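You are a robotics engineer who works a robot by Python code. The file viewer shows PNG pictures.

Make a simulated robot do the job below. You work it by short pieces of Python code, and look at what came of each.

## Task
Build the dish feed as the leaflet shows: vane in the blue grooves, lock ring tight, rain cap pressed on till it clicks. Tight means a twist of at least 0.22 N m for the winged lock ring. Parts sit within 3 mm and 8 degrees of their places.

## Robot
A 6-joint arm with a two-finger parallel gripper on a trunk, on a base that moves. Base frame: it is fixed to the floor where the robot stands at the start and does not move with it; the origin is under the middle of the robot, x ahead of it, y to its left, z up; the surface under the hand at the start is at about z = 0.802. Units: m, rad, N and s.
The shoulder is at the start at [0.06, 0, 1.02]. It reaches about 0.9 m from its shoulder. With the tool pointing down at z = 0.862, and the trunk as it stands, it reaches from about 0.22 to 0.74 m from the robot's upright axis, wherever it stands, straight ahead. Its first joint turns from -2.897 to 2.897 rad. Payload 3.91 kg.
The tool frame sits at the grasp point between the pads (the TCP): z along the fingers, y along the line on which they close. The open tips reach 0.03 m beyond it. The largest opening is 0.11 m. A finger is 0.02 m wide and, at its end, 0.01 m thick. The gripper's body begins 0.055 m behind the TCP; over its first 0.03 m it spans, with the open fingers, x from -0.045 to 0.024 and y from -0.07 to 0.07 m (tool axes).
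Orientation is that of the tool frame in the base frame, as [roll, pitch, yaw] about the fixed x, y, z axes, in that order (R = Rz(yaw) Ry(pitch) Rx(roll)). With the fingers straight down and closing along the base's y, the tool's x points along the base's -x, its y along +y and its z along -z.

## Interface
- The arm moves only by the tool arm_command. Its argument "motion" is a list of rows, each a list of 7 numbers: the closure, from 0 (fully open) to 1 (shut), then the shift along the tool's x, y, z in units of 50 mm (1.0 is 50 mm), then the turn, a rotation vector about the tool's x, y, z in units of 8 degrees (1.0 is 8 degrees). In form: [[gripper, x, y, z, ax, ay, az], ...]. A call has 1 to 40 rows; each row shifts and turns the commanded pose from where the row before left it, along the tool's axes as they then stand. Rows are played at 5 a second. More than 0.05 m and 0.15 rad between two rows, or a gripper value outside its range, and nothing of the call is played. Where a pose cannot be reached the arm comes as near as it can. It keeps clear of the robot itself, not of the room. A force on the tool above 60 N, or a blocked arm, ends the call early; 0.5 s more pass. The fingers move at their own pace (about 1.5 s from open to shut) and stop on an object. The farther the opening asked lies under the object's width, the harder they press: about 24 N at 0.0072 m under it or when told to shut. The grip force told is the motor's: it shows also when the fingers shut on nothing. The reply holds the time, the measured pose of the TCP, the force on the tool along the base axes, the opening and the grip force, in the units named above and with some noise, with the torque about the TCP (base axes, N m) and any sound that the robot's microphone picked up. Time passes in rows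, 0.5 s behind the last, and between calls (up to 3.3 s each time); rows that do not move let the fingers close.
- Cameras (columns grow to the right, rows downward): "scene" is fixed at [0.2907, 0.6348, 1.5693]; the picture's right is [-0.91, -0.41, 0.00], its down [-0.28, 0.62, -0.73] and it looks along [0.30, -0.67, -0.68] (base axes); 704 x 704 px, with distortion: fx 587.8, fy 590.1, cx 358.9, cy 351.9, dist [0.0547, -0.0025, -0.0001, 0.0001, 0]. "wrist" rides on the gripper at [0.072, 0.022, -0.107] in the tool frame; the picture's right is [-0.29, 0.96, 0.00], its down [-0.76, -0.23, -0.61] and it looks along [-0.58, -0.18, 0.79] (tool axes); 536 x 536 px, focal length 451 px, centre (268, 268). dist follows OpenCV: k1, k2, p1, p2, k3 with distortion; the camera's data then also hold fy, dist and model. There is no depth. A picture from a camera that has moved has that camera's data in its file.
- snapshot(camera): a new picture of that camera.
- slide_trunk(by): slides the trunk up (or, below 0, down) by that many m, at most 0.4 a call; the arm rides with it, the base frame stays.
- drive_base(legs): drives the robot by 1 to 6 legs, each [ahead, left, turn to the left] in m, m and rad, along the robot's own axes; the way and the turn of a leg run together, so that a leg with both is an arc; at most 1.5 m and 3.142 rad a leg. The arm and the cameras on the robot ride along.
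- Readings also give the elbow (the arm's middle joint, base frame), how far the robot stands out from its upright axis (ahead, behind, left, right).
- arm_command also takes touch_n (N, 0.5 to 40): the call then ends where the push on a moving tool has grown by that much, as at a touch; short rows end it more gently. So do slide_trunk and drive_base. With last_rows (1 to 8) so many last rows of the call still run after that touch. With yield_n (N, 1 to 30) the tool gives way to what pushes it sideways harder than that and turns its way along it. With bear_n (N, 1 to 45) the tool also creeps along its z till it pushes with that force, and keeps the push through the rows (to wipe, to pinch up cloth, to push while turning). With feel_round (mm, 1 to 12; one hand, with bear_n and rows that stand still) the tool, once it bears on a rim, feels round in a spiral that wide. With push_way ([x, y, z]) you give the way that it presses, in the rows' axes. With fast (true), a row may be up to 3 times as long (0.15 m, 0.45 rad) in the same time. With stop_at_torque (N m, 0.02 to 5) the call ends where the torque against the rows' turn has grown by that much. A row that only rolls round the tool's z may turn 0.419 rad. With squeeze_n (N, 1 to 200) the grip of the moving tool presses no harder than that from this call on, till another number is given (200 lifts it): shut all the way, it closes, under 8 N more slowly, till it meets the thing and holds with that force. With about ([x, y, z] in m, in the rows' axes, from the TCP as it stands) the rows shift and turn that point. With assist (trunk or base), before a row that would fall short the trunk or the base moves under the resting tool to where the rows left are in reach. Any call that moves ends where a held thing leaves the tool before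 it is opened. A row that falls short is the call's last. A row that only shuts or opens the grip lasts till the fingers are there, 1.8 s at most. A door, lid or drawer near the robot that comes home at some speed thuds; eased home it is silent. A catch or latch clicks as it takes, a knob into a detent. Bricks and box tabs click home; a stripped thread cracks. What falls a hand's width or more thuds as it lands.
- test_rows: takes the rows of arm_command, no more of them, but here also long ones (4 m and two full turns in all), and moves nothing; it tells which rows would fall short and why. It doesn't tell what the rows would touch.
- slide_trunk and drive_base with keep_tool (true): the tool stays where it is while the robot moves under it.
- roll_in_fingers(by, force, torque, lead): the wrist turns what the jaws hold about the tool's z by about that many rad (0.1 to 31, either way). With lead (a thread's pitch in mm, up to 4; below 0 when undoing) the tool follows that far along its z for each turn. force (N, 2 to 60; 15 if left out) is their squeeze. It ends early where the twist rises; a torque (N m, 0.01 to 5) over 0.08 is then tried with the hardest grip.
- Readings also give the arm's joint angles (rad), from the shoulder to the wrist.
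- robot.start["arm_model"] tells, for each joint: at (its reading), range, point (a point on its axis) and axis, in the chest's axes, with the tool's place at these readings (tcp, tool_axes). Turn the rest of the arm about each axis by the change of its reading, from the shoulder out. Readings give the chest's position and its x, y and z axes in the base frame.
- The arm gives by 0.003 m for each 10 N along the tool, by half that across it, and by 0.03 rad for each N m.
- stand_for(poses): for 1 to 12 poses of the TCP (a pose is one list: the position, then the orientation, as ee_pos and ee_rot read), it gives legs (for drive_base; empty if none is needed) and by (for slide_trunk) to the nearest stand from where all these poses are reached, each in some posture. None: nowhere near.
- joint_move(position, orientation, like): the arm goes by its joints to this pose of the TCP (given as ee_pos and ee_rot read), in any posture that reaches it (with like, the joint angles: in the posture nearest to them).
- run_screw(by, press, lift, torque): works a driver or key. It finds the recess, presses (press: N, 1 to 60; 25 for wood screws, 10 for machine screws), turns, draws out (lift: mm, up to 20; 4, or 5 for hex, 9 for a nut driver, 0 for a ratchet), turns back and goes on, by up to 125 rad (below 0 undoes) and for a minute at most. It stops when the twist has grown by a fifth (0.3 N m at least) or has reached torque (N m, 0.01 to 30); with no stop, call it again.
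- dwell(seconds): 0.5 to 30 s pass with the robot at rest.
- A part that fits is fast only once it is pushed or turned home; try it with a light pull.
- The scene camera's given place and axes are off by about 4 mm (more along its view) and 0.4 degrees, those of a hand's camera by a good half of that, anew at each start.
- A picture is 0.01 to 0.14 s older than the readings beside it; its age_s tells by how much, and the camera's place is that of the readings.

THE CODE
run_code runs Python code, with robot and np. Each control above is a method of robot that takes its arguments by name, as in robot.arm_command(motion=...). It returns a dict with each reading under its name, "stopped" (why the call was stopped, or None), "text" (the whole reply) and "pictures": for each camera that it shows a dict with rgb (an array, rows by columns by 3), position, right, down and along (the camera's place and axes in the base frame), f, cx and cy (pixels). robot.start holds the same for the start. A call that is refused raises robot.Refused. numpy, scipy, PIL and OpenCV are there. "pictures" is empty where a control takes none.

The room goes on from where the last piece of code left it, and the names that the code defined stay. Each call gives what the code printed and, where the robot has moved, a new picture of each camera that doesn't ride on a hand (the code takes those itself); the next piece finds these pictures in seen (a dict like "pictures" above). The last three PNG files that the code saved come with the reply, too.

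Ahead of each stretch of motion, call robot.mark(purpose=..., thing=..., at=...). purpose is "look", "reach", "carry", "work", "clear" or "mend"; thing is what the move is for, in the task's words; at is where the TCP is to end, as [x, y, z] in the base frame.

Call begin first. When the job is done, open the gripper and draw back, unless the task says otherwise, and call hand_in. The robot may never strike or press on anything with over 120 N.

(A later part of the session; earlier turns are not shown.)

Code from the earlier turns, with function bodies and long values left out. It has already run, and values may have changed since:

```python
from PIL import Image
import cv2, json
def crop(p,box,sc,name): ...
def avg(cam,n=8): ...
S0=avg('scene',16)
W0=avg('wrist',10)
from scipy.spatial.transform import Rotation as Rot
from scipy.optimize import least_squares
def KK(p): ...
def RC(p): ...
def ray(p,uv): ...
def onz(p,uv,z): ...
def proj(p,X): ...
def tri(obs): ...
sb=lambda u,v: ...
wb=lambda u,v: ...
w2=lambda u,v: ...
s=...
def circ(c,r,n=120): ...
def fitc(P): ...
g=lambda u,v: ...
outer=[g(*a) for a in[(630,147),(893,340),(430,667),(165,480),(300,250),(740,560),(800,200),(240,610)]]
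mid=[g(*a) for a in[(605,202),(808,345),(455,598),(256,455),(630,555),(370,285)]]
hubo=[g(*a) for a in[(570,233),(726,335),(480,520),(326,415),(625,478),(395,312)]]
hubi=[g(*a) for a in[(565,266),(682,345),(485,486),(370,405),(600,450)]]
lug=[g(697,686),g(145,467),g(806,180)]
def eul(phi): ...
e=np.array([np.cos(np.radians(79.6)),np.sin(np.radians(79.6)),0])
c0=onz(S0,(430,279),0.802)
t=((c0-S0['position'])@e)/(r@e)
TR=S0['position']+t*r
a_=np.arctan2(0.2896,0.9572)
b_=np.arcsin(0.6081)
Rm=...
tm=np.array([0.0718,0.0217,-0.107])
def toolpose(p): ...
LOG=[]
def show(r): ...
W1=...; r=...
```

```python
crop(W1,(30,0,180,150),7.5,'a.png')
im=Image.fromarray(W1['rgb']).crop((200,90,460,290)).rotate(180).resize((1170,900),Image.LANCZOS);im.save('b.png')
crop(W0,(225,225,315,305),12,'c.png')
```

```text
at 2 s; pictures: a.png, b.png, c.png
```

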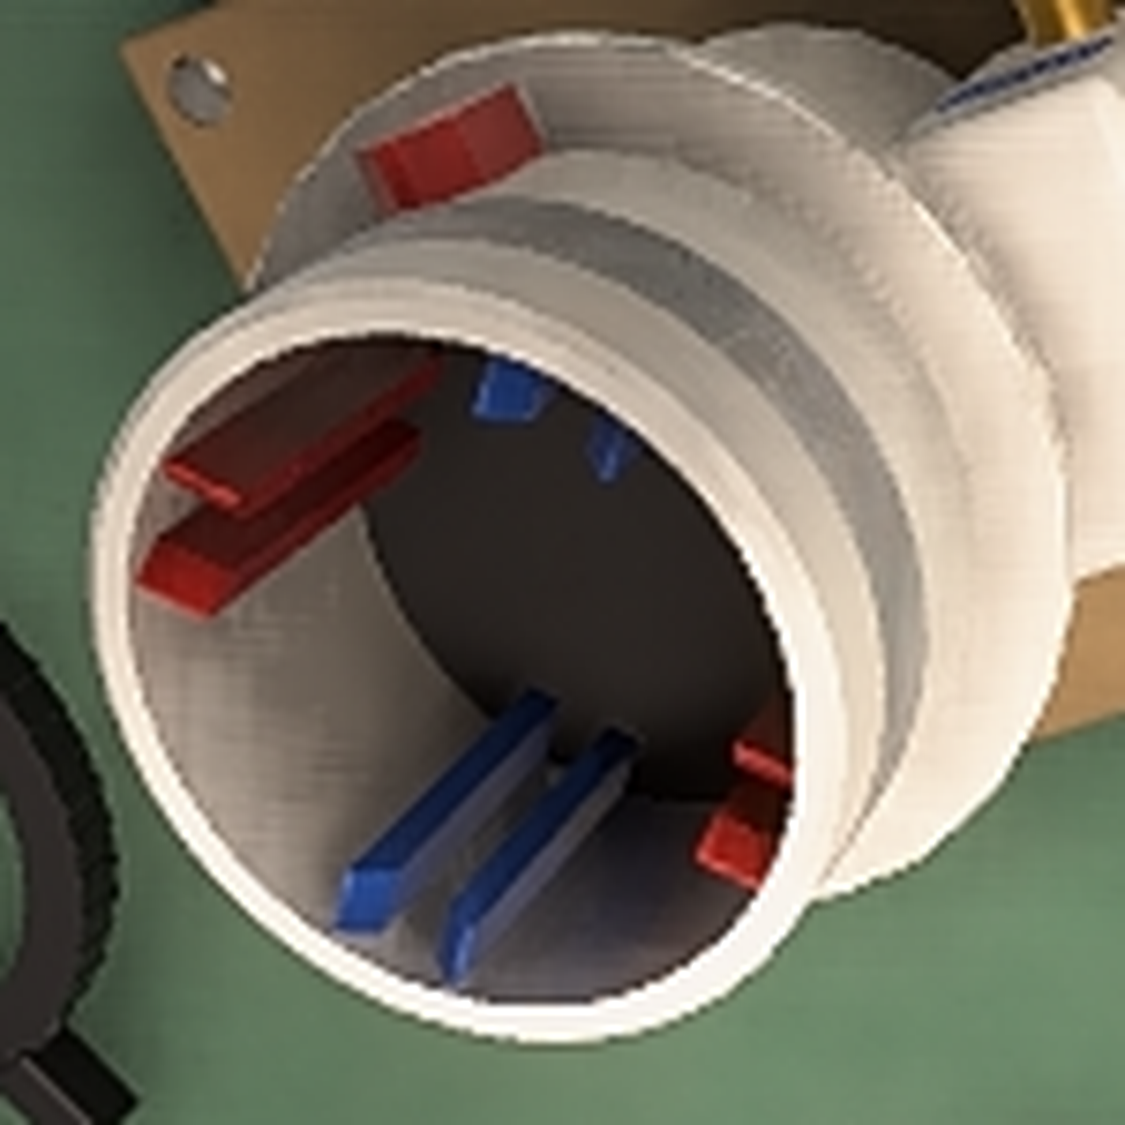

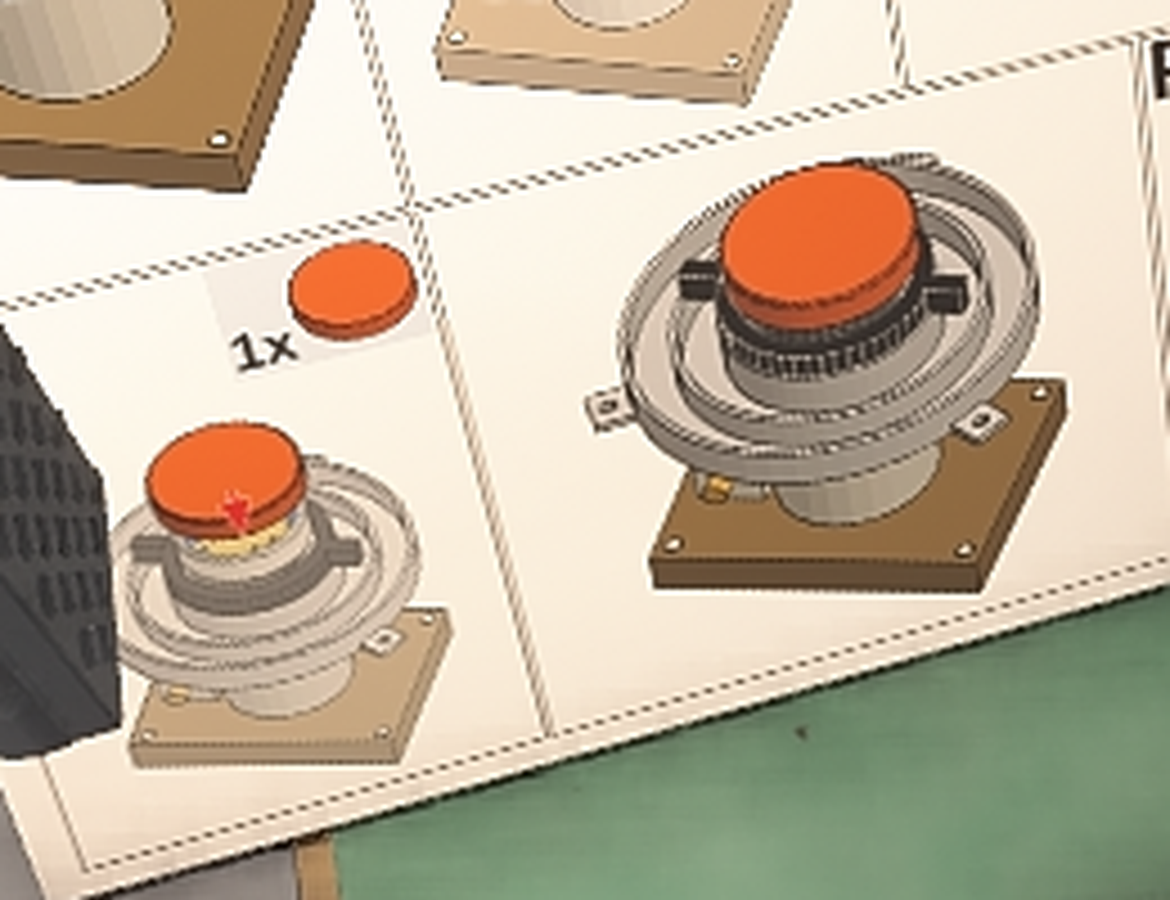

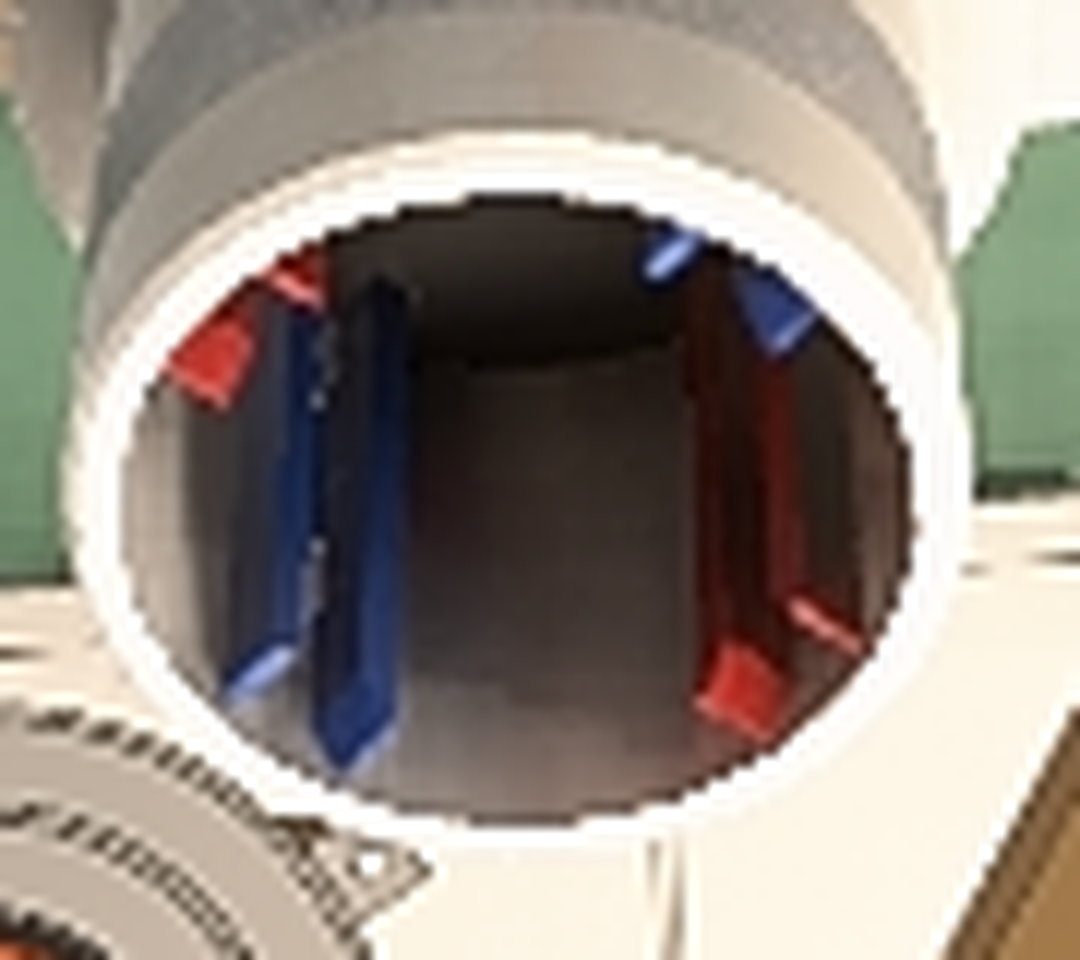

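```python
def Rphi(phi):
    c,s=np.cos(np.radians(phi)),np.sin(np.radians(phi));return np.array([[c,s,0],[s,-c,0],[0,0,-1.]])
def phiof(R): return np.degrees(np.arctan2(R[1,0],R[0,0]))%360
def now():
    return toolpose(robot.snapshot(camera='wrist')['pictures']['wrist'])
def clo(w): return float(np.clip(1-w/0.11,0,1))
G=[0.0]
from scipy.interpolate import PchipInterpolator
def plan(wps,g=None,v=0.04,w=0.13,ease=True,gspan=(0,1),start=None,rspan=None,nmin=1):
    # wps: list of (x,y,z,phi) ; phi is unwrapped relative to the present heading (0..360)
    p0,R0=start or now(); ph0=phiof(R0)
    P=np.array([list(p0)+[ph0]]+[list(a) for a in wps],float)
    tilt=Rot.from_matrix(Rphi(ph0).T@R0).as_rotvec()
    d=np.maximum(np.linalg.norm(np.diff(P[:,:3],axis=0),axis=1)/v,np.abs(np.radians(np.diff(P[:,3])))/w)+1e-6
    s=np.r_[0,np.cumsum(d)];f=PchipInterpolator(s,P)
    u=np.linspace(0,s[-1],2000);Q=f(u)
    dd=np.maximum(np.linalg.norm(np.diff(Q[:,:3],axis=0),axis=1)/v,np.abs(np.radians(np.diff(Q[:,3])))/w)+1e-9
    L=np.r_[0,np.cumsum(dd)]
    n=nmin
    while True:
        k=np.arange(n);sp=np.minimum(1,np.minimum((k+1)/3,(n-k)/3)) if ease else np.ones(n)
        if sp.sum()>=L[-1]:break
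        n+=1
    fr=np.cumsum(sp)/sp.sum();T=f(np.interp(fr*L[-1],L,u))
    g1=G[0] if g is None else g
    rows=[];p,R=p0,R0
    for q,t in zip(T,fr):
        Rn=Rphi(q[3])@Rot.from_rotvec(tilt*(1-t)).as_matrix()
        gg=G[0]+(g1-G[0])*np.clip((t-gspan[0])/(gspan[1]-gspan[0]),0,1)
        rows.append([float(gg)]+[float(x) for x in R.T@(q[:3]-p)/0.05]+[float(x) for x in Rot.from_matrix(R.T@Rn).as_rotvec()/np.radians(8)])
        p,R=q[:3],Rn
    return rows,T
DIFF=[]
def run(rows,**kw):
    r=robot.arm_command(motion=rows,**kw);G[0]=rows[-1][0];LOG.append(r)
    print('\n'.join(l for l in r['text'].split('\n') if not l.startswith(('elbow','trunk','robot x','stands','chest'))))
    p,R=now();DIFF.append(R.T@(np.array(r['ee_pos'])-p))
    print('cam-pose',p,round(phiof(R),2),'zaxis',R[:,2],'stopped',r['stopped'])
    return r
def go(wps,g=None,v=0.04,w=0.13,gspan=(0,1),ease=True,**kw):
    rows,T=plan(wps,g,v,w,ease,gspan);return run(rows,**kw)
rows,T=plan([(0.487,-0.073,0.99,79.7)],clo(0.045))
print(len(rows),robot.test_rows(motion=rows)['text'])
robot.mark(purpose='reach',thing='vane',at=[0.487,-0.073,0.99])
r=run(rows)
W2=avg('wrist',6);crop(W2,(0,0,536,536),2,'a.png')
```

```text
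15 every row is in reach
clock: 5.6
ee_pos: [0.487, -0.0731, 0.9928]
ee_rot: [-3.136, 0.0, 1.389]
force: [0.0, 0.1, 0.8]
ft_torque: [0.0, 0.0, -0.01]
opening: 0.0443
grasp_force: 0.0
joint angles: [0.545, 0.07, 0.0, 2.002, -0.002, 1.073, 1.031]
joints allow a turn about the tool's z of: [1.92, -4.014]
cam-pose [ 0.4864 -0.0722  0.9906] 79.68 zaxis [-0.0041 -0.0015 -1.    ] stopped None
at 6 s; pictures: scene, a.png
```

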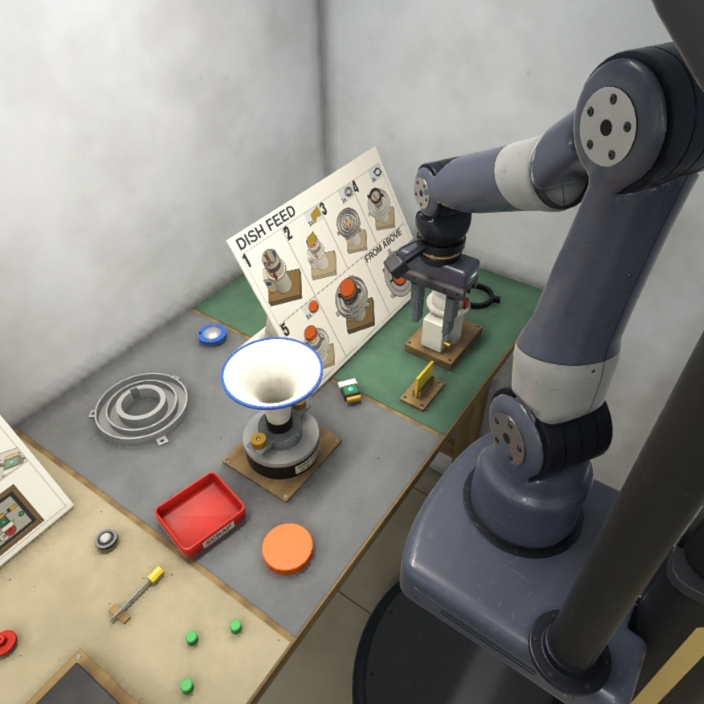

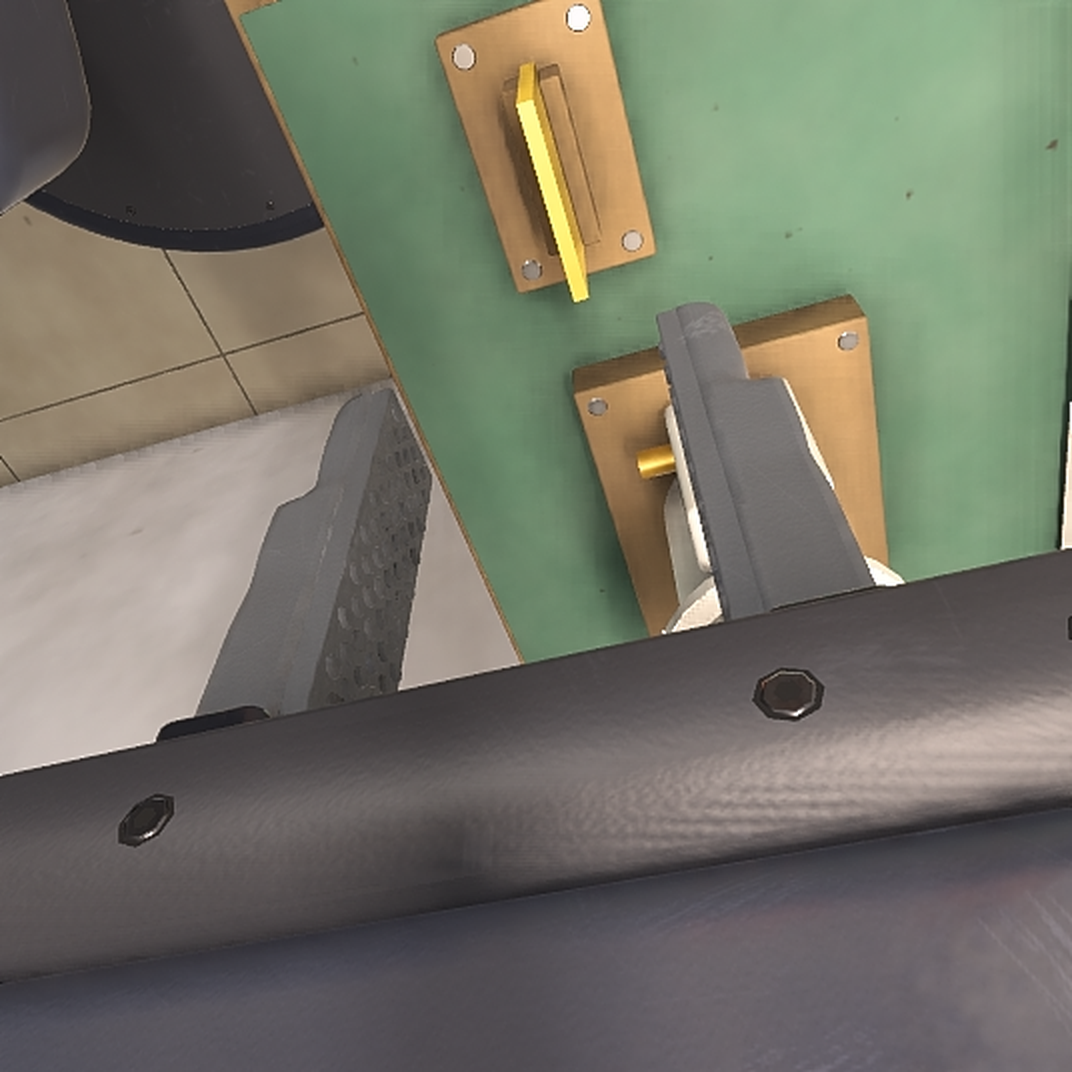

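```python
def blob(p,uv,rad=7,mode='screw'):
    u,v=uv;x0,y0=int(u)-rad,int(v)-rad
    x0=max(x0,0);y0=max(y0,0)
    I=p['rgb'][y0:y0+2*rad+1,x0:x0+2*rad+1].astype(float)
    if mode=='screw':
        f=(I[...,2]+5)/(I[...,0]+5)
        b=np.median(np.r_[f[0],f[-1],f[:,0],f[:,-1]]);c=f[int(v)-y0,int(u)-x0]
        m=np.clip((f-b)/(c-b),0,1)
    else:
        f=I[...,1];b=np.median(f);m=np.clip((b-f)/(b-f.min()),0,1)
    n,lab=cv2.connectedComponents((m>0.45).astype(np.uint8),connectivity=4)
    l=lab[int(v)-y0,int(u)-x0] if mode=='screw' else lab.flat[m.argmax()]
    k=cv2.dilate((lab==l).astype(np.uint8),np.ones((3,3)))
    m=m*k;yy,xx=np.mgrid[:m.shape[0],:m.shape[1]]
    return (x0+(m*xx).sum()/m.sum()+.5,y0+(m*yy).sum()/m.sum()+.5)
def sheet(items,name,rad=10,sc=9,cols=6):
    tiles=[]
    for p,uv,lab in items:
        x0,y0=int(uv[0])-rad,int(uv[1])-rad
        t=np.array(Image.fromarray(p['rgb']).crop((x0,y0,x0+2*rad+1,y0+2*rad+1)).resize(((2*rad+1)*sc,)*2,Image.BICUBIC))
        cv2.drawMarker(t,(int((uv[0]-x0)*sc),int((uv[1]-y0)*sc)),(255,0,0),cv2.MARKER_CROSS,14,1)
        cv2.putText(t,lab,(2,14),0,0.5,(0,0,255),1);tiles.append(t)
    while len(tiles)%cols: tiles.append(tiles[0]*0)
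    Image.fromarray(np.vstack([np.hstack(tiles[i:i+cols]) for i in range(0,len(tiles),cols)])).save(name)
V={'W0':W0,'W1':W1,'W2':W2,'S0':S0}
OBS=[]
for vn,d in {'W0':dict(A=(414,312),B=(642,288),a=(738,250),b=(873,235),d=(736,314)),'W1':dict(A=(113,24),C=(443,147),H=(1020,188)),'W2':dict(a=(531,270),b=(464,56),c=(578,18),d=(632,240),B=(597,407),C=(848,341))}.items():
    for k,uv in d.items(): OBS.append([vn,k,blob(V[vn],w2(*uv),8 if vn=='W2' else 6)])
for k,uv in dict(A=(587,522),B=(418,722),C=(176,614),a=(362,859),b=(252,993),c=(149,944)).items(): OBS.append(['S0',k,sb(*uv)])
OBS.append(['S0','H',(140+690/3.5,300+490/3.5)])
sheet([(V[a],c,a+b) for a,b,c in OBS],'a.png')
crop(W2,(235,20,325,160),8,'b.png')
print(DIFF)
```

```text
[array([-0.0008,  0.0008, -0.0022])]
at 6 s; pictures: a.png, b.png
```

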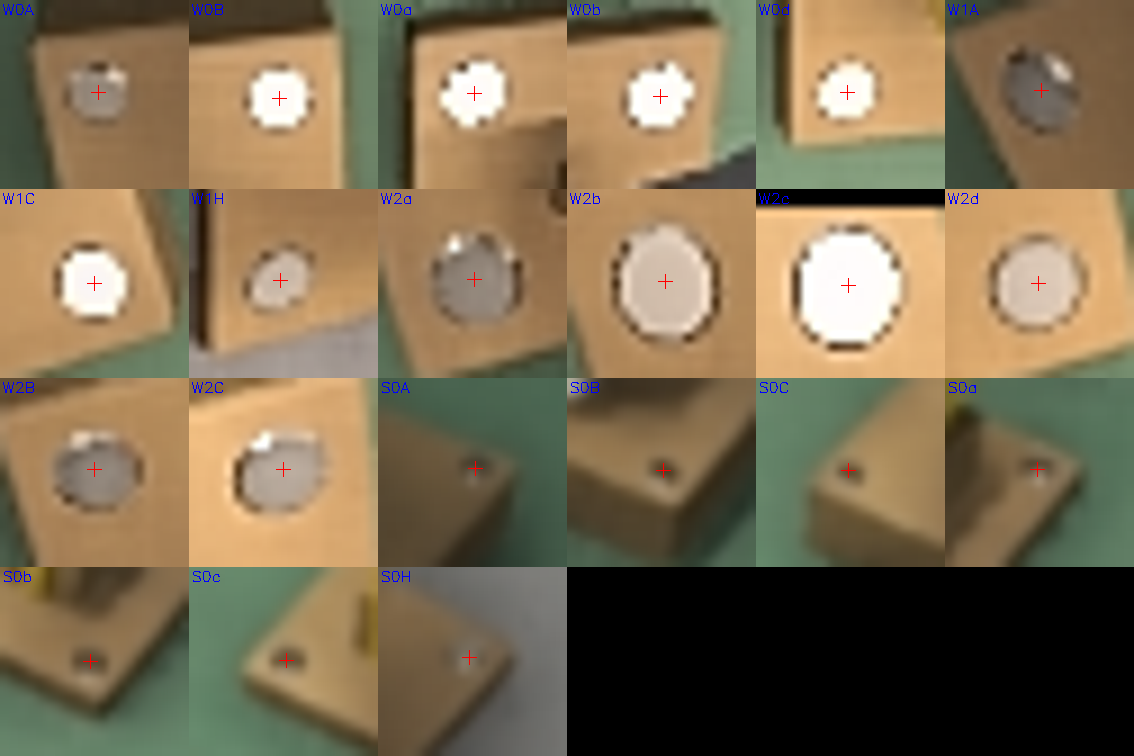

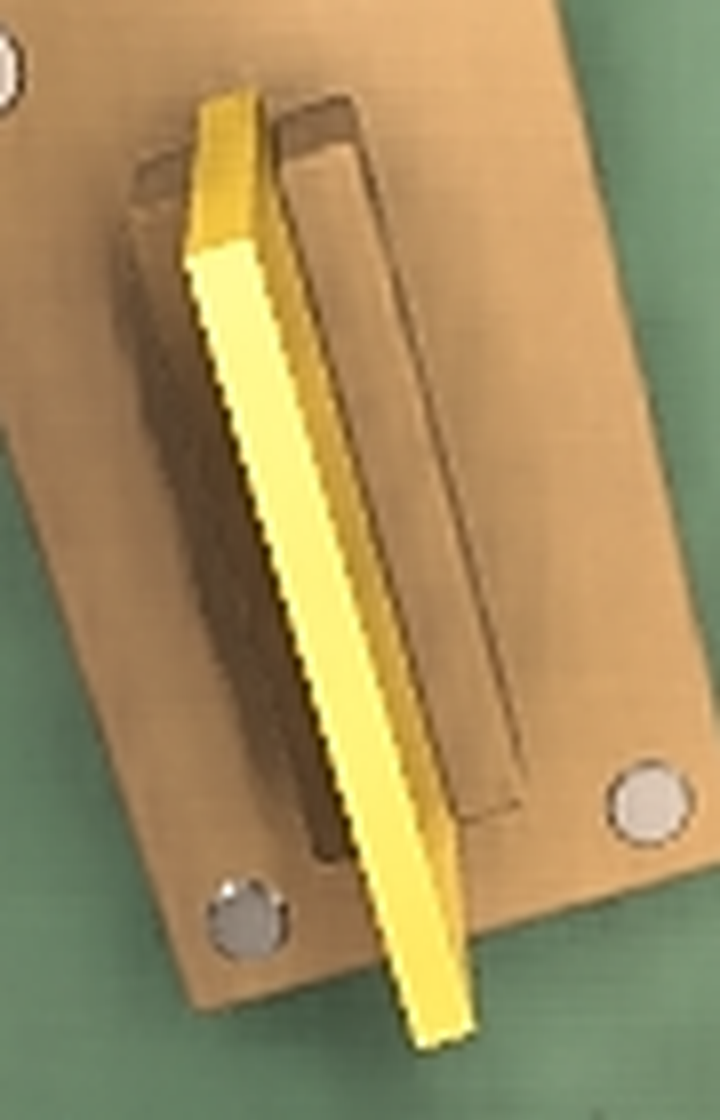

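```python
CAL={'w':np.zeros(6),'s':np.zeros(6)}
def fix(p,cal=None):
    cal=cal or CAL;q=dict(p);R=RC(p)
    if 'dist' in p:
        c=cal['s'];q['position']=p['position']+c[:3]
    else:
        c=cal['w'];q['position']=p['position']+R@Rm.T@c[:3]
    R=R@Rot.from_rotvec(c[3:]).as_matrix();q['right'],q['down'],q['along']=R.T
    return q
vb=lambda u,v:(235+u/8,20+v/8)
OBS+= [['W2','v1',vb(446,1041)],['W0','v1',(340+357/8,90+574/8)],['S0','v1',sb(316,728)],['W2','v2',vb(218,248)],['S0','v2',sb(223,831)]]
def BA(extra=None,verbose=True):
    names=sorted({o[1] for o in OBS});X0=[]
    for n in names: X0.append(tri([(fix(V[o[0]]),o[2]) for o in OBS if o[1]==n])[0])
    def res(x):
        cal={'w':x[:6],'s':x[6:12]};P=dict(zip(names,x[12:].reshape(-1,3)));F={k:fix(v,cal) for k,v in V.items()}
        r=[(proj(F[o[0]],P[o[1]])-o[2])/0.3 for o in OBS]
        r+=[x[:3]/0.002,x[3:6]/0.004,x[6:9]/0.005,x[9:12]/0.007]
        for grp in('ABC','abcd'):
            z=np.array([P[k][2] for k in grp]);r.append((z-z.mean())/0.0001)
        for i,j,k in('ABC','abc','bcd','cda'):
            u=P[i]-P[j];v=P[k]-P[j];r.append([u@v/np.linalg.norm(u)/np.linalg.norm(v)/0.002])
        if extra: r+=extra(P,F,cal)
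        return np.concatenate(r)
    s=least_squares(res,np.r_[CAL['w'],CAL['s'],np.ravel(X0)],x_scale=0.001)
    sd=np.sqrt(np.diag(np.linalg.inv(s.jac.T@s.jac)))
    CAL['w'],CAL['s']=s.x[:6],s.x[6:12];P=dict(zip(names,s.x[12:].reshape(-1,3)))
    print('w',s.x[:6],sd[:6]);print('s',s.x[6:12],sd[6:12])
    e=s.fun[:2*len(OBS)].reshape(-1,2)*0.3;print('rms',np.sqrt((e**2).mean()),[(o[0],o[1],np.round(a,1)) for o,a in zip(OBS,e) if np.abs(a).max()>0.6])
    if verbose:
        for i,n in enumerate(names):print(n,P[n],sd[12+3*i:15+3*i])
    return P
P=BA()
print('base centre',(P['A']+P['C'])/2,np.degrees(np.arctan2(*(P['B']-P['A'])[1::-1])))
print('stand centre',sum(P[k] for k in 'abcd')/4,'vane',(P['v1']+P['v2'])/2,np.linalg.norm(P['v2']-P['v1']),np.degrees(np.arctan2(*(P['v2']-P['v1'])[1::-1])))
```

```text
w [-0.0088  0.0067  0.0251  0.0227 -0.0258 -0.0114] [0.001  0.0009 0.0019 0.0028 0.0022 0.0014]
s [-0.1142  0.0611  0.1571 -0.0273 -0.0757  0.2069] [0.0037 0.0033 0.004  0.0032 0.0028 0.0029]
rms 3.7370186571445076 [('W0', 'A', array([-1.7, -2.6])), ('W0', 'B', array([1.4, 0.2])), ('W0', 'a', array([0.6, 0.4])), ('W0', 'b', array([1.5, 1.5])), ('W0', 'd', array([0.2, 1.2])), ('W1', 'A', array([1. , 0.1])), ('W1', 'C', array([0.9, 3.4])), ('W1', 'H', array([-3.7, -6.8])), ('W2', 'b', array([ 1.2, -1.2])), ('W2', 'c', array([ 1.7, -0.7])), ('W2', 'B', array([-1.7,  0.2])), ('W2', 'C', array([-0.6,  2.7])), ('S0', 'A', array([-7.5, -2.9])), ('S0', 'B', array([-1.5, -0.4])), ('S0', 'C', array([3.3, 8.1])), ('S0', 'a', array([ 3., -2.])), ('S0', 'b', array([ 7.9, -1.5])), ('S0', 'c', array([10.,  2.])), ('S0', 'H', array([-15.8,  -5.4])), ('W2', 'v1', array([-0.9,  0.3])), ('W0', 'v1', array([-0.7,  1.6])), ('S0', 'v1', array([-0.9,  2.5])), ('S0', 'v2', array([ 1.3, -0.7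]))]
A [ 0.442  -0.2716  0.7893] [0.0004 0.0004 0.0021]
B [ 0.4664 -0.1549  0.7892] [0.0004 0.0003 0.0021]
C [ 0.5519 -0.1721  0.7893] [0.0003 0.0003 0.0021]
H [0.6933 0.0661 0.7565] [0.0008 0.0006 0.0027]
a [ 0.4669 -0.1056  0.7746] [0.0004 0.0003 0.0021]
b [ 0.4798 -0.0397  0.7746] [0.0004 0.0004 0.0021]
c [ 0.5143 -0.0465  0.7748] [0.0004 0.0004 0.0021]
d [ 0.5011 -0.1125  0.7746] [0.0003 0.0003 0.0021]
v1 [ 0.4855 -0.1035  0.8284] [0.0004 0.0004 0.002 ]
v2 [ 0.4976 -0.0488  0.8431] [0.0005 0.0005 0.0023]
base centre [ 0.497  -0.2218  0.7893] 78.21455018193858
stand centre [ 0.4905 -0.0761  0.7747] vane [ 0.4915 -0.0762  0.8358] 0.05792372890542806 77.44333390919374
at 6 s; pictures: none, as the robot has not moved
```

```python
OBS=[o for o in OBS if o[1]!='H'];CAL={'w':np.zeros(6),'s':np.zeros(6)}
P=BA()
def rep():
    print('base centre',(P['A']+P['C'])/2,np.degrees(np.arctan2(*(P['B']-P['A'])[1::-1])),[round(np.linalg.norm(P[a]-P[b]),4) for a,b in('AB','BC','ab','bc')])
    print('stand centre',sum(P[k] for k in 'abcd')/4,'vane',(P['v1']+P['v2'])/2,np.linalg.norm(P['v2']-P['v1']),np.degrees(np.arctan2(*(P['v2']-P['v1'])[1::-1])))
rep()
```

```text
w [ 0.0001  0.0009 -0.0001 -0.0005 -0.0014 -0.0019] [0.001  0.0009 0.0019 0.0029 0.0022 0.0014]
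s [ 0.0049 -0.0079 -0.0008 -0.0022 -0.0025 -0.0013] [0.0034 0.0028 0.004  0.0035 0.003  0.0035]
rms 0.1574776099855658 []
A [ 0.4481 -0.2666  0.8223] [0.0004 0.0004 0.0021]
B [ 0.4686 -0.153   0.8223] [0.0004 0.0003 0.0021]
C [ 0.553  -0.1682  0.8223] [0.0003 0.0003 0.0021]
a [ 0.4684 -0.1033  0.8106] [0.0004 0.0003 0.0021]
b [ 0.48   -0.0388  0.8106] [0.0004 0.0004 0.0021]
c [ 0.5134 -0.0448  0.8106] [0.0004 0.0004 0.0021]
d [ 0.5018 -0.1093  0.8106] [0.0003 0.0004 0.0021]
v1 [ 0.4862 -0.1001  0.8604] [0.0004 0.0004 0.002 ]
v2 [ 0.4956 -0.0481  0.8614] [0.0005 0.0005 0.0022]
base centre [ 0.5005 -0.2174  0.8223] 79.75562277740147 [np.float64(0.1155), np.float64(0.0858), np.float64(0.0656), np.float64(0.0339)]
stand centre [ 0.4909 -0.074   0.8106] vane [ 0.4909 -0.0741  0.8609] 0.052937427915525345 79.78999013692994
at 6 s; pictures: none, as the robot has not moved
```

```python
from scipy.ndimage import map_coordinates, gaussian_filter1d
def samp(p,uv):
    uv=np.array(uv);I=p['rgb'].astype(float)
    return np.stack([map_coordinates(I[...,k],[uv[...,1]-.5,uv[...,0]-.5],order=1,mode='nearest') for k in range(3)],-1)
def edges(p,c,r,sign,angs=None,rng=3,wt=(1/3,1/3,1/3),thr=6):
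    # sign>0: brighter outward
    angs=np.radians(np.arange(0,360,4) if angs is None else np.array(angs));out=[]
    for a in angs:
        d=np.array([np.cos(a),np.sin(a),0]);t=np.array([-d[1],d[0],0]);X=np.array(c)+r*d
        u=proj(p,X);tt=proj(p,X+1e-3*t)-u;n=np.array([tt[1],-tt[0]]);n/=np.linalg.norm(n)
        if n@(proj(p,X+1e-3*d)-u)<0:n=-n
        if u.min()<3 or u.max()>p['rgb'].shape[0]-3: continue
        s=np.arange(-rng-1,rng+1.01,.1);f=samp(p,u+s[:,None]*n)@np.array(wt);gq=sign*gaussian_filter1d(f,6,order=1)*10
        i=10+gq[10:-10].argmax()
        if gq[i]>thr and 10<i<len(s)-11: out.append(u+s[i]*n)
    return np.array(out)
def fitcirc3(views,c,r,sign,zfix=None,it=3,rng=4,**kw):
    x=np.r_[c,r]
    for k in range(it):
        E=[(p,edges(p,x[:3],x[3],sign,a,rng if k==0 else 2,**kw)) for p,a in views]
        def res(x):
            z=x[2] if zfix is None else zfix
            return np.concatenate([np.linalg.norm(onz(p,e,z)[:,:2]-x[:2],axis=1)-x[3] for p,e in E]+[[x[2]-z]])*1000
        s=least_squares(res,x,loss='soft_l1',f_scale=0.2,x_scale=0.001);x=s.x
    print('fit',x,'n',[len(e) for p,e in E],'mad mm',np.median(np.abs(s.fun)).round(3));return x
def ortho(p,c,half,sc,name=None,marks=()):
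    # top view: x up, y left ; sc px per mm
    n=int(2*half*1000*sc);t=half-(np.arange(n)+.5)/sc/1000
    X,Y=np.meshgrid(c[0]+t,c[1]+t,indexing='ij');uv=proj(p,np.c_[X.ravel(),Y.ravel(),np.full(X.size,c[2])]).reshape(n,n,2)
    im=cv2.remap(p['rgb'],(uv[...,0]-.5).astype(np.float32),(uv[...,1]-.5).astype(np.float32),cv2.INTER_CUBIC)
    for M in marks:
        M=np.array(M);q=np.c_[(half-(M[:,1]-c[1]))*1000*sc,(half-(M[:,0]-c[0]))*1000*sc]
        cv2.polylines(im,[np.int32(q*16)],False,(0,255,0),1,cv2.LINE_AA,4)
    if name:Image.fromarray(im).save(name)
    return im
def over(p,box,sc,marks,name):
    im=np.array(Image.fromarray(p['rgb']).crop(box).resize((int((box[2]-box[0])*sc),int((box[3]-box[1])*sc)),Image.BICUBIC))
    for M in marks:
        q=(proj(p,M).reshape(-1,2)-box[:2])*sc-.5
        cv2.polylines(im,[np.int32(q*16)],False,(0,255,0),1,cv2.LINE_AA,4)
    Image.fromarray(im).save(name)
def dirv(a): return np.array([np.cos(np.radians(a)),np.sin(np.radians(a)),0])
TB=fitcirc3([(fix(W0),None),(fix(W1),None),(fix(S0),None)],[0.5,-0.2174,0.962],0.027,1)
TB2=fitcirc3([(fix(W0),None),(fix(W1),None)],TB[:3],TB[3],1)
TBo=fitcirc3([(fix(W1),np.arange(230,380,4))],TB[:3],TB[3]+.003,-1,zfix=TB[2])
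w1=lambda u,v:(30+u/7.5,v/7.5);w0=lambda u,v:(225+u/12,225+v/12)
for a,b in[((476,416),(648,268)),((606,483),(778,354)),((345,872),(283,645)),((210,617),(222,408)),((697,858),(697,702)),((737,752),(788,603))]:
    X,e=tri([(fix(W1),w1(*a)),(fix(W0),w0(*b))]);d=X-TB[:3];print(X,e,np.hypot(*d[:2]).round(4),np.degrees(np.arctan2(d[1],d[0])).round(1))
c=TB[:3]-[0,0,0.004]
mk=[[c-0.03*dirv(124.8)+o*dirv(34.8),c+0.03*dirv(124.8)+o*dirv(34.8)] for o in(-.002,.002)]
ortho(fix(W1),c,0.04,12,'a.png',mk)
p,R=toolpose(W2);o=0.0443/2
mk=[[p+R@np.array(a) for a in[(.01,s*o,-.03),(.01,s*o,.03),(-.01,s*o,.03),(-.01,s*o,-.03)]] for s in(-1,1)]+[[p+R@np.array(a) for a in[(.01,s*o,.03),(.01,s*(o+.01),.03),(.01,s*(o+.01),0)]] for s in(-1,1)]
over(fix(W2),(90,130,450,380),3,mk,'b.png')
over(fix(W1),(30,0,180,150),7.5,[circ(TB[:3]-[0,0,d],TB[3]) for d in(0,0.054)],'c.png')
```

```text
fit [ 0.5005 -0.2174  0.9623  0.0269] n [90, 90, 90] mad mm 0.317
fit [ 0.5006 -0.2174  0.9622  0.0271] n [90, 90] mad mm 0.141
fit [ 0.5005 -0.2164  0.9623  0.0306] n [38] mad mm 0.073
[ 0.4844 -0.2036  0.9596] [array([-0.1,  0.1]), array([ 0.1, -0.1])] 0.0212 139.4
[ 0.4931 -0.1971  0.9605] [array([-0.,  0.]), array([ 0., -0.])] 0.0216 110.0
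[ 0.5077 -0.2371  0.9604] [array([ 0.4, -0.6]), array([-0.4,  0.4])] 0.021 -69.9
[ 0.4866 -0.2338  0.9601] [array([-0.4,  0.6]), array([ 0.4, -0.4])] 0.0215 -130.3
[ 0.521  -0.2103  0.9596] [array([-0.3,  0.4]), array([ 0.2, -0.2])] 0.0217 19.1
[ 0.5155 -0.2022  0.9581] [array([-0.2,  0.3]), array([ 0.2, -0.2])] 0.0214 45.4
at 6 s; pictures: a.png, b.png, c.png
```

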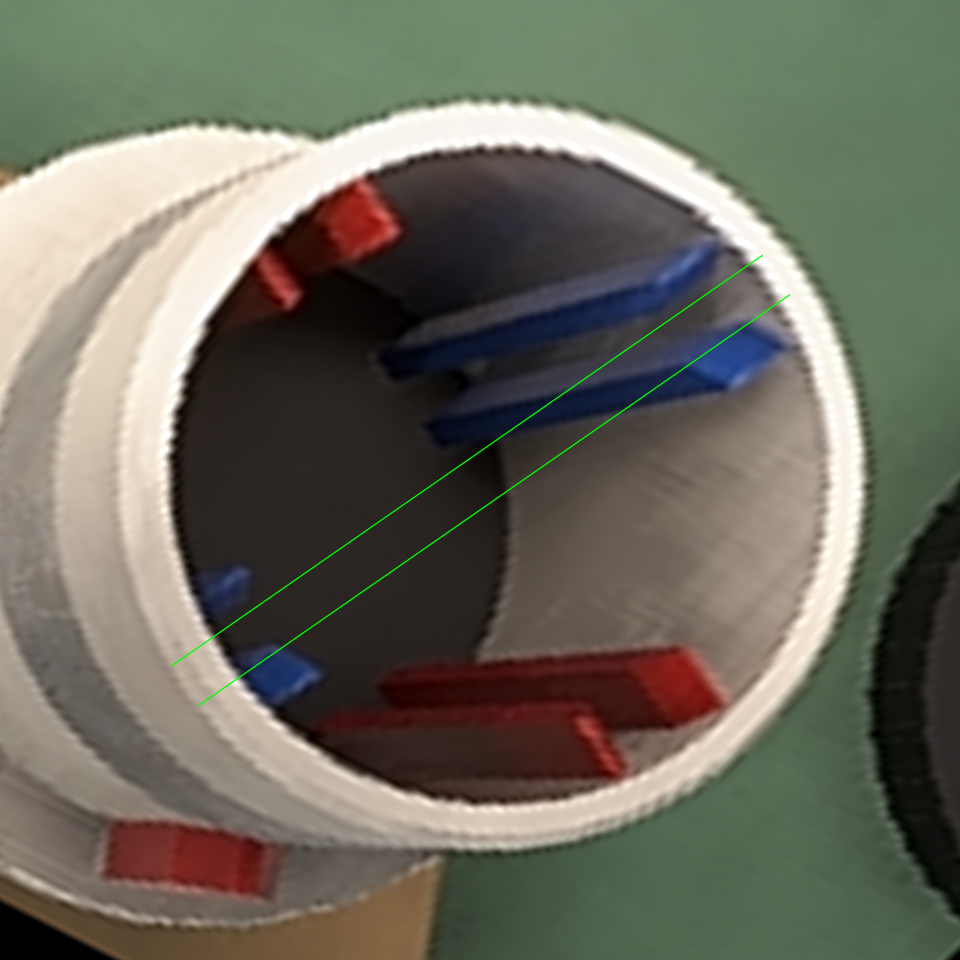

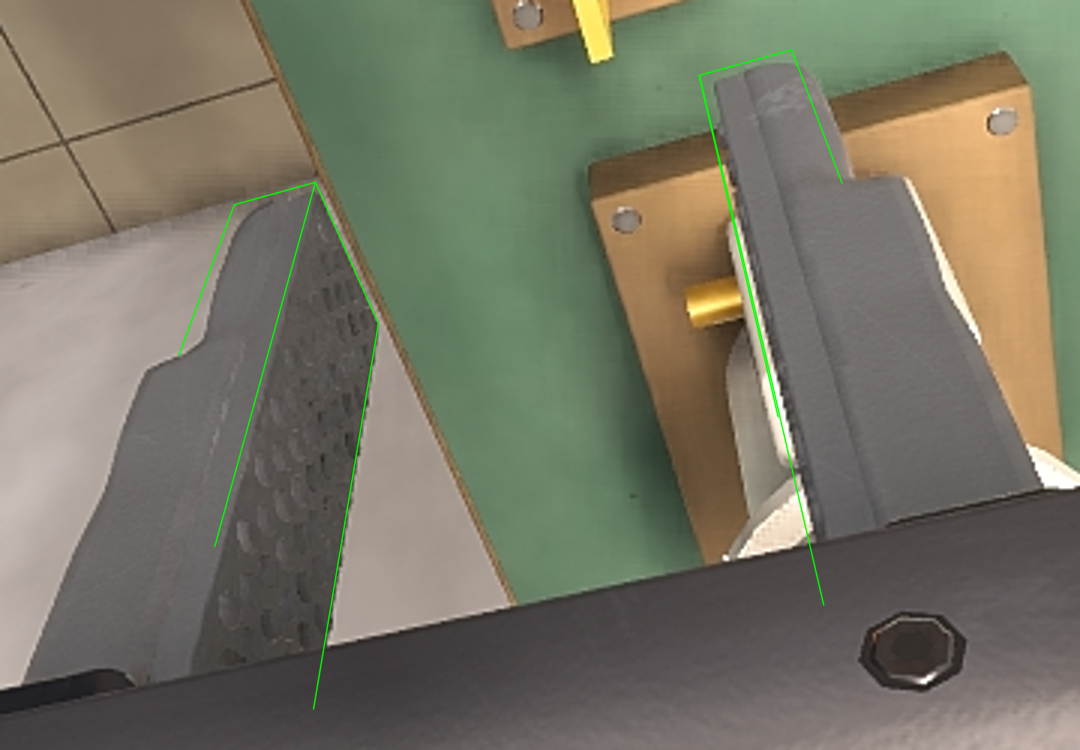

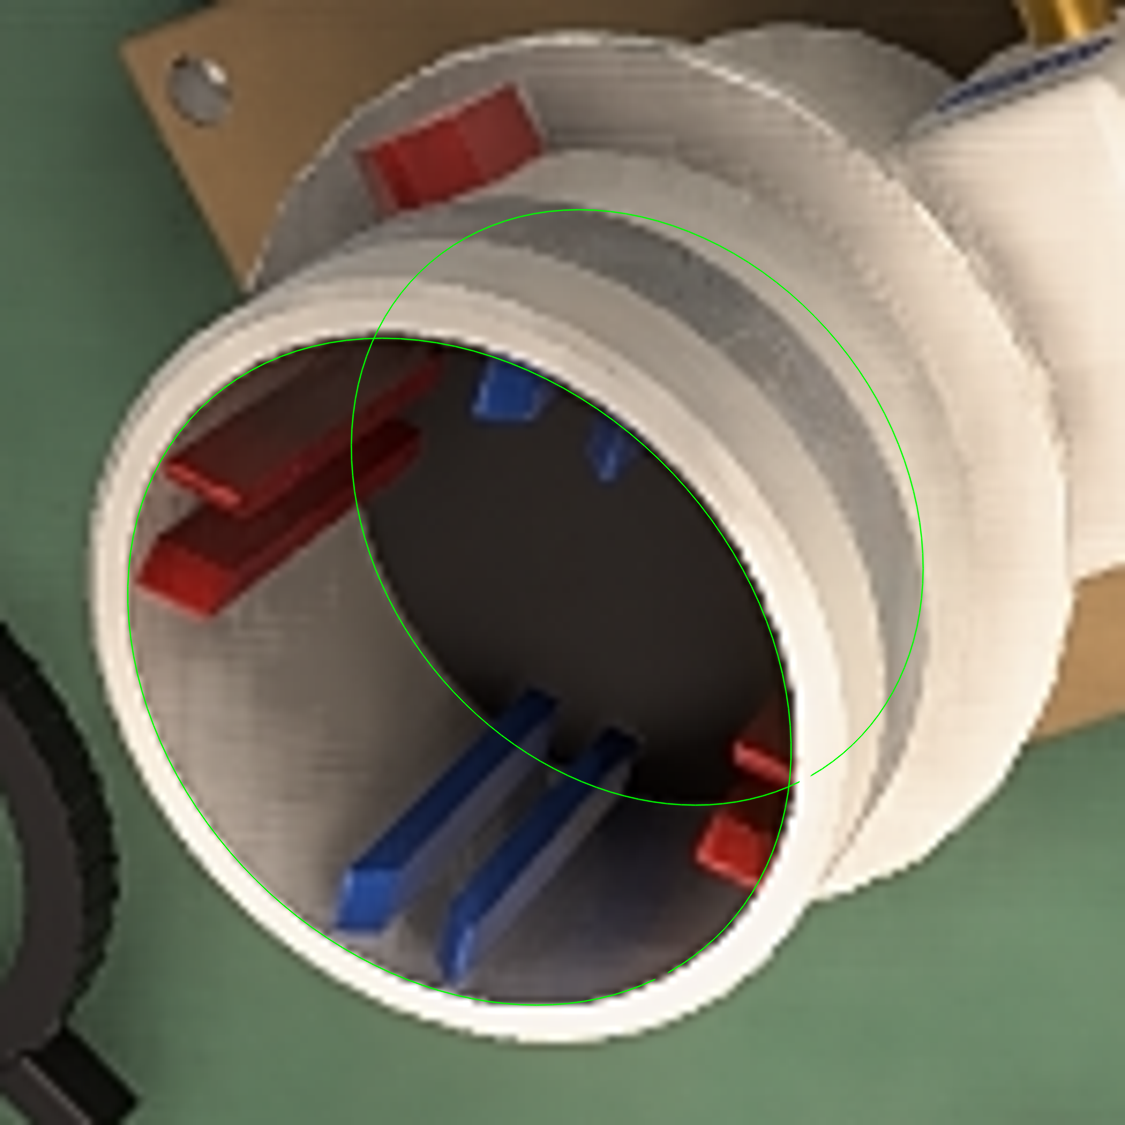

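```python
robot.mark(purpose='reach',thing='vane',at=[0.4909,-0.0741,0.873])
r=go([(0.4909,-0.0741,0.92,79.8),(0.4909,-0.0741,0.873,79.8)],clo(0.02),v=0.03)
W3=avg('wrist',6);p,R=toolpose(W3)
mk=[[P['v1']+s*0.002*dirv(-10.2),P['v2']+s*0.002*dirv(-10.2)] for s in(-1,1)]
over(fix(W3),(0,0,536,536),2,mk,'a.png')
```

```text
clock: 7.4
ee_pos: [0.4934, -0.074, 0.8742]
ee_rot: [-3.141, 0.001, 1.391]
force: [-0.4, 0.0, 0.3]
ft_torque: [0.0, -0.01, -0.01]
opening: 0.0188
grasp_force: 0.0
joint angles: [0.536, 0.375, 0.0, 2.136, -0.002, 0.628, 1.04]
joints allow a turn about the tool's z of: [1.92, -4.014]
cam-pose [ 0.4926 -0.0733  0.8734] 79.67 zaxis [ 0.0007 -0.0009 -1.    ] stopped None
at 7 s; pictures: scene, a.png
```

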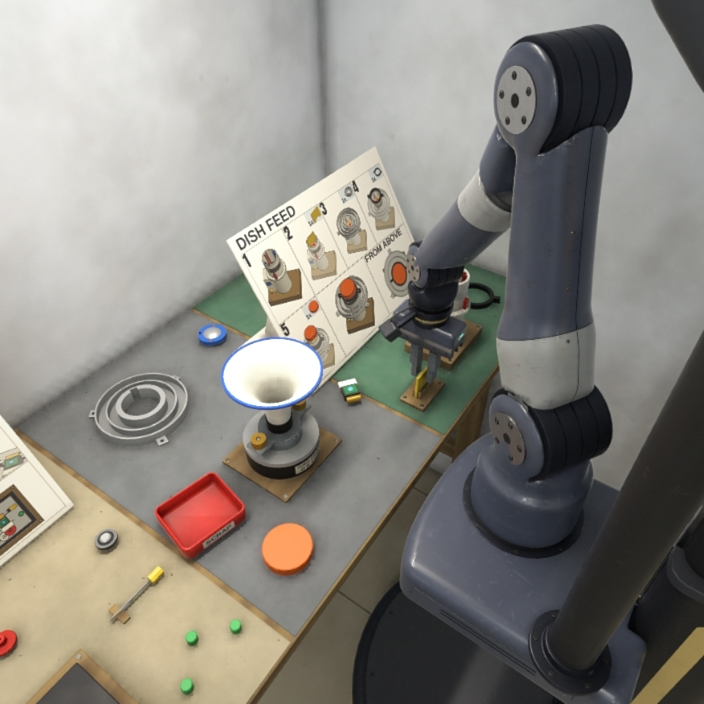

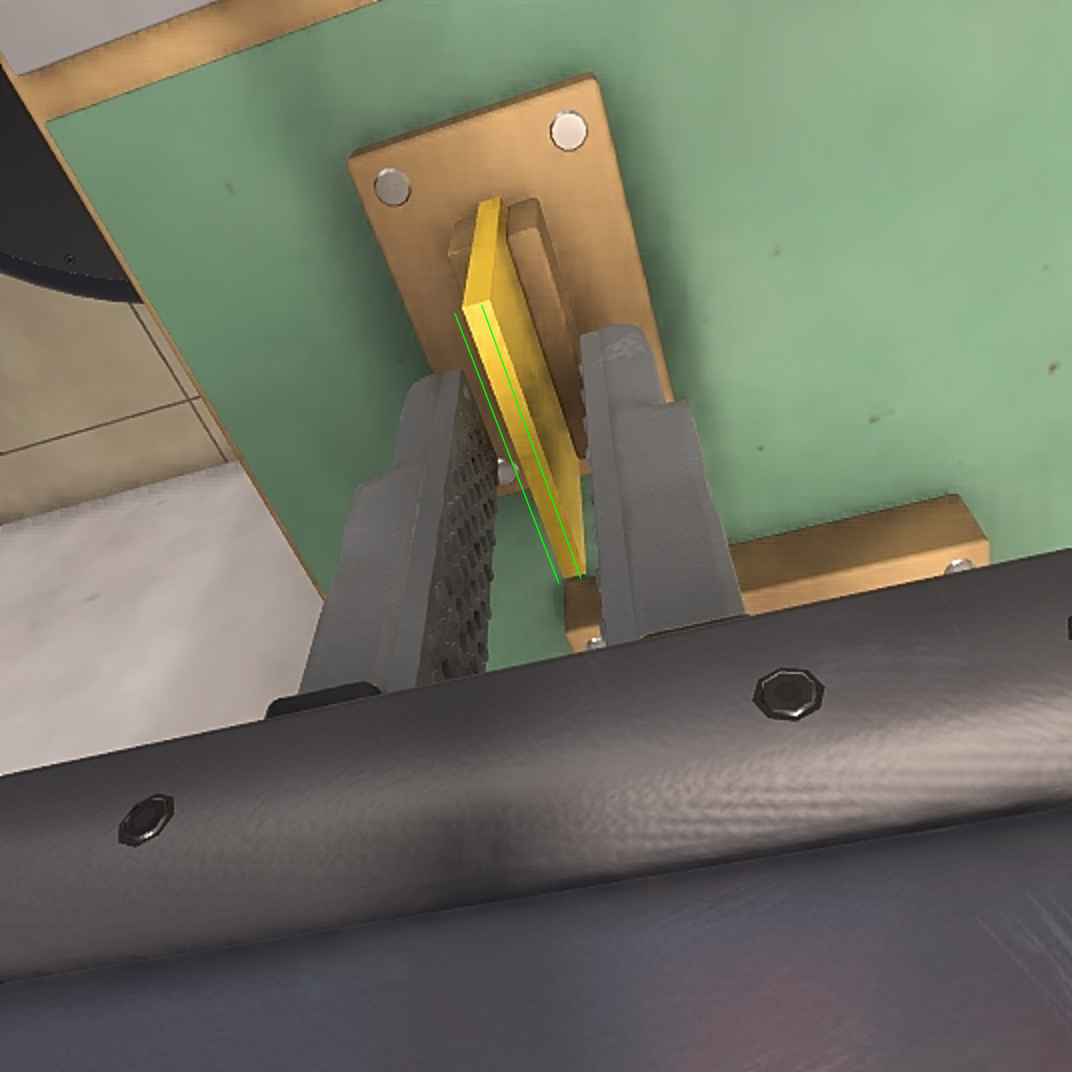

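```python
V['W3']=W3
new=[['W3','b',blob(W3,w2(392,187),13)],['W3','c',blob(W3,w2(569,130),13)]]
for k,l in {'s1':[('W2',(716,107)),('W3',(776,252))],'s2':[('W2',(909,194)),('W3',(1053,367)),('W0',(708,452)),('W1',(537,158))],'s3':[('W2',(710,258)),('W3',(761,448))],'s4':[('W2',(789,235)),('W3',(874,419))],'s5':[('W2',(355,61)),('W3',(229,187))]}.items():
    for vn,uv in l[:2]: new.append([vn,k,blob(V[vn],w2(*uv),4,'speck')])
OBS+=new
sheet([(V[a],c,a+b) for a,b,c in new],'a.png',rad=12,sc=7)
ex=lambda P,F,cal:[(lambda z:np.r_[(z-z.mean())/0.0001,(z.mean()-0.802)/0.002])(np.array([P[k][2] for k in P if k[0]=='s']))]
P=BA(ex);rep()
crop(W3,(215,85,315,305),5,'b.png')
```

```text
w [ 0.0006 -0.0022 -0.0008  0.0029  0.0053  0.0012] [0.0004 0.0003 0.0014 0.0008 0.0011 0.0011]
s [ 0.0034 -0.0069 -0.0001 -0.0023 -0.0032 -0.0003] [0.0034 0.0028 0.004  0.0034 0.003  0.0035]
rms 0.1979371172757471 [('W0', 'v1', array([ 0.3, -0.6]))]
A [ 0.4473 -0.2661  0.8218] [0.0003 0.0003 0.0015]
B [ 0.4679 -0.1525  0.8218] [0.0002 0.0002 0.0015]
C [ 0.5525 -0.1678  0.8218] [0.0002 0.0002 0.0015]
a [ 0.4678 -0.1026  0.8103] [0.0002 0.0002 0.0015]
b [ 0.4795 -0.0378  0.8103] [0.0002 0.0002 0.0015]
c [ 0.5128 -0.0439  0.8103] [0.0002 0.0003 0.0015]
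d [ 0.5012 -0.1086  0.8103] [0.0002 0.0002 0.0015]
s1 [ 0.5395 -0.086   0.8015] [0.0002 0.0003 0.0014]
s2 [ 0.5858 -0.1387  0.8015] [0.0003 0.0004 0.0014]
s3 [ 0.5217 -0.1292  0.8015] [0.0002 0.0004 0.0014]
s4 [ 0.5473 -0.1337  0.8015] [0.0002 0.0004 0.0014]
s5 [ 0.4491 -0.0254  0.8015] [0.0003 0.0003 0.0014]
v1 [ 0.4853 -0.0995  0.8603] [0.0002 0.0002 0.0015]
v2 [ 0.4946 -0.0471  0.8616] [0.0002 0.0003 0.0017]
base centre [ 0.4999 -0.2169  0.8218] 79.71543684771792 [np.float64(0.1155), np.float64(0.086), np.float64(0.0658), np.float64(0.0339)]
stand centre [ 0.4903 -0.0732  0.8103] vane [ 0.4899 -0.0733  0.8609] 0.05320151804954448 79.99340231165455
at 7 s; pictures: a.png, b.png
```

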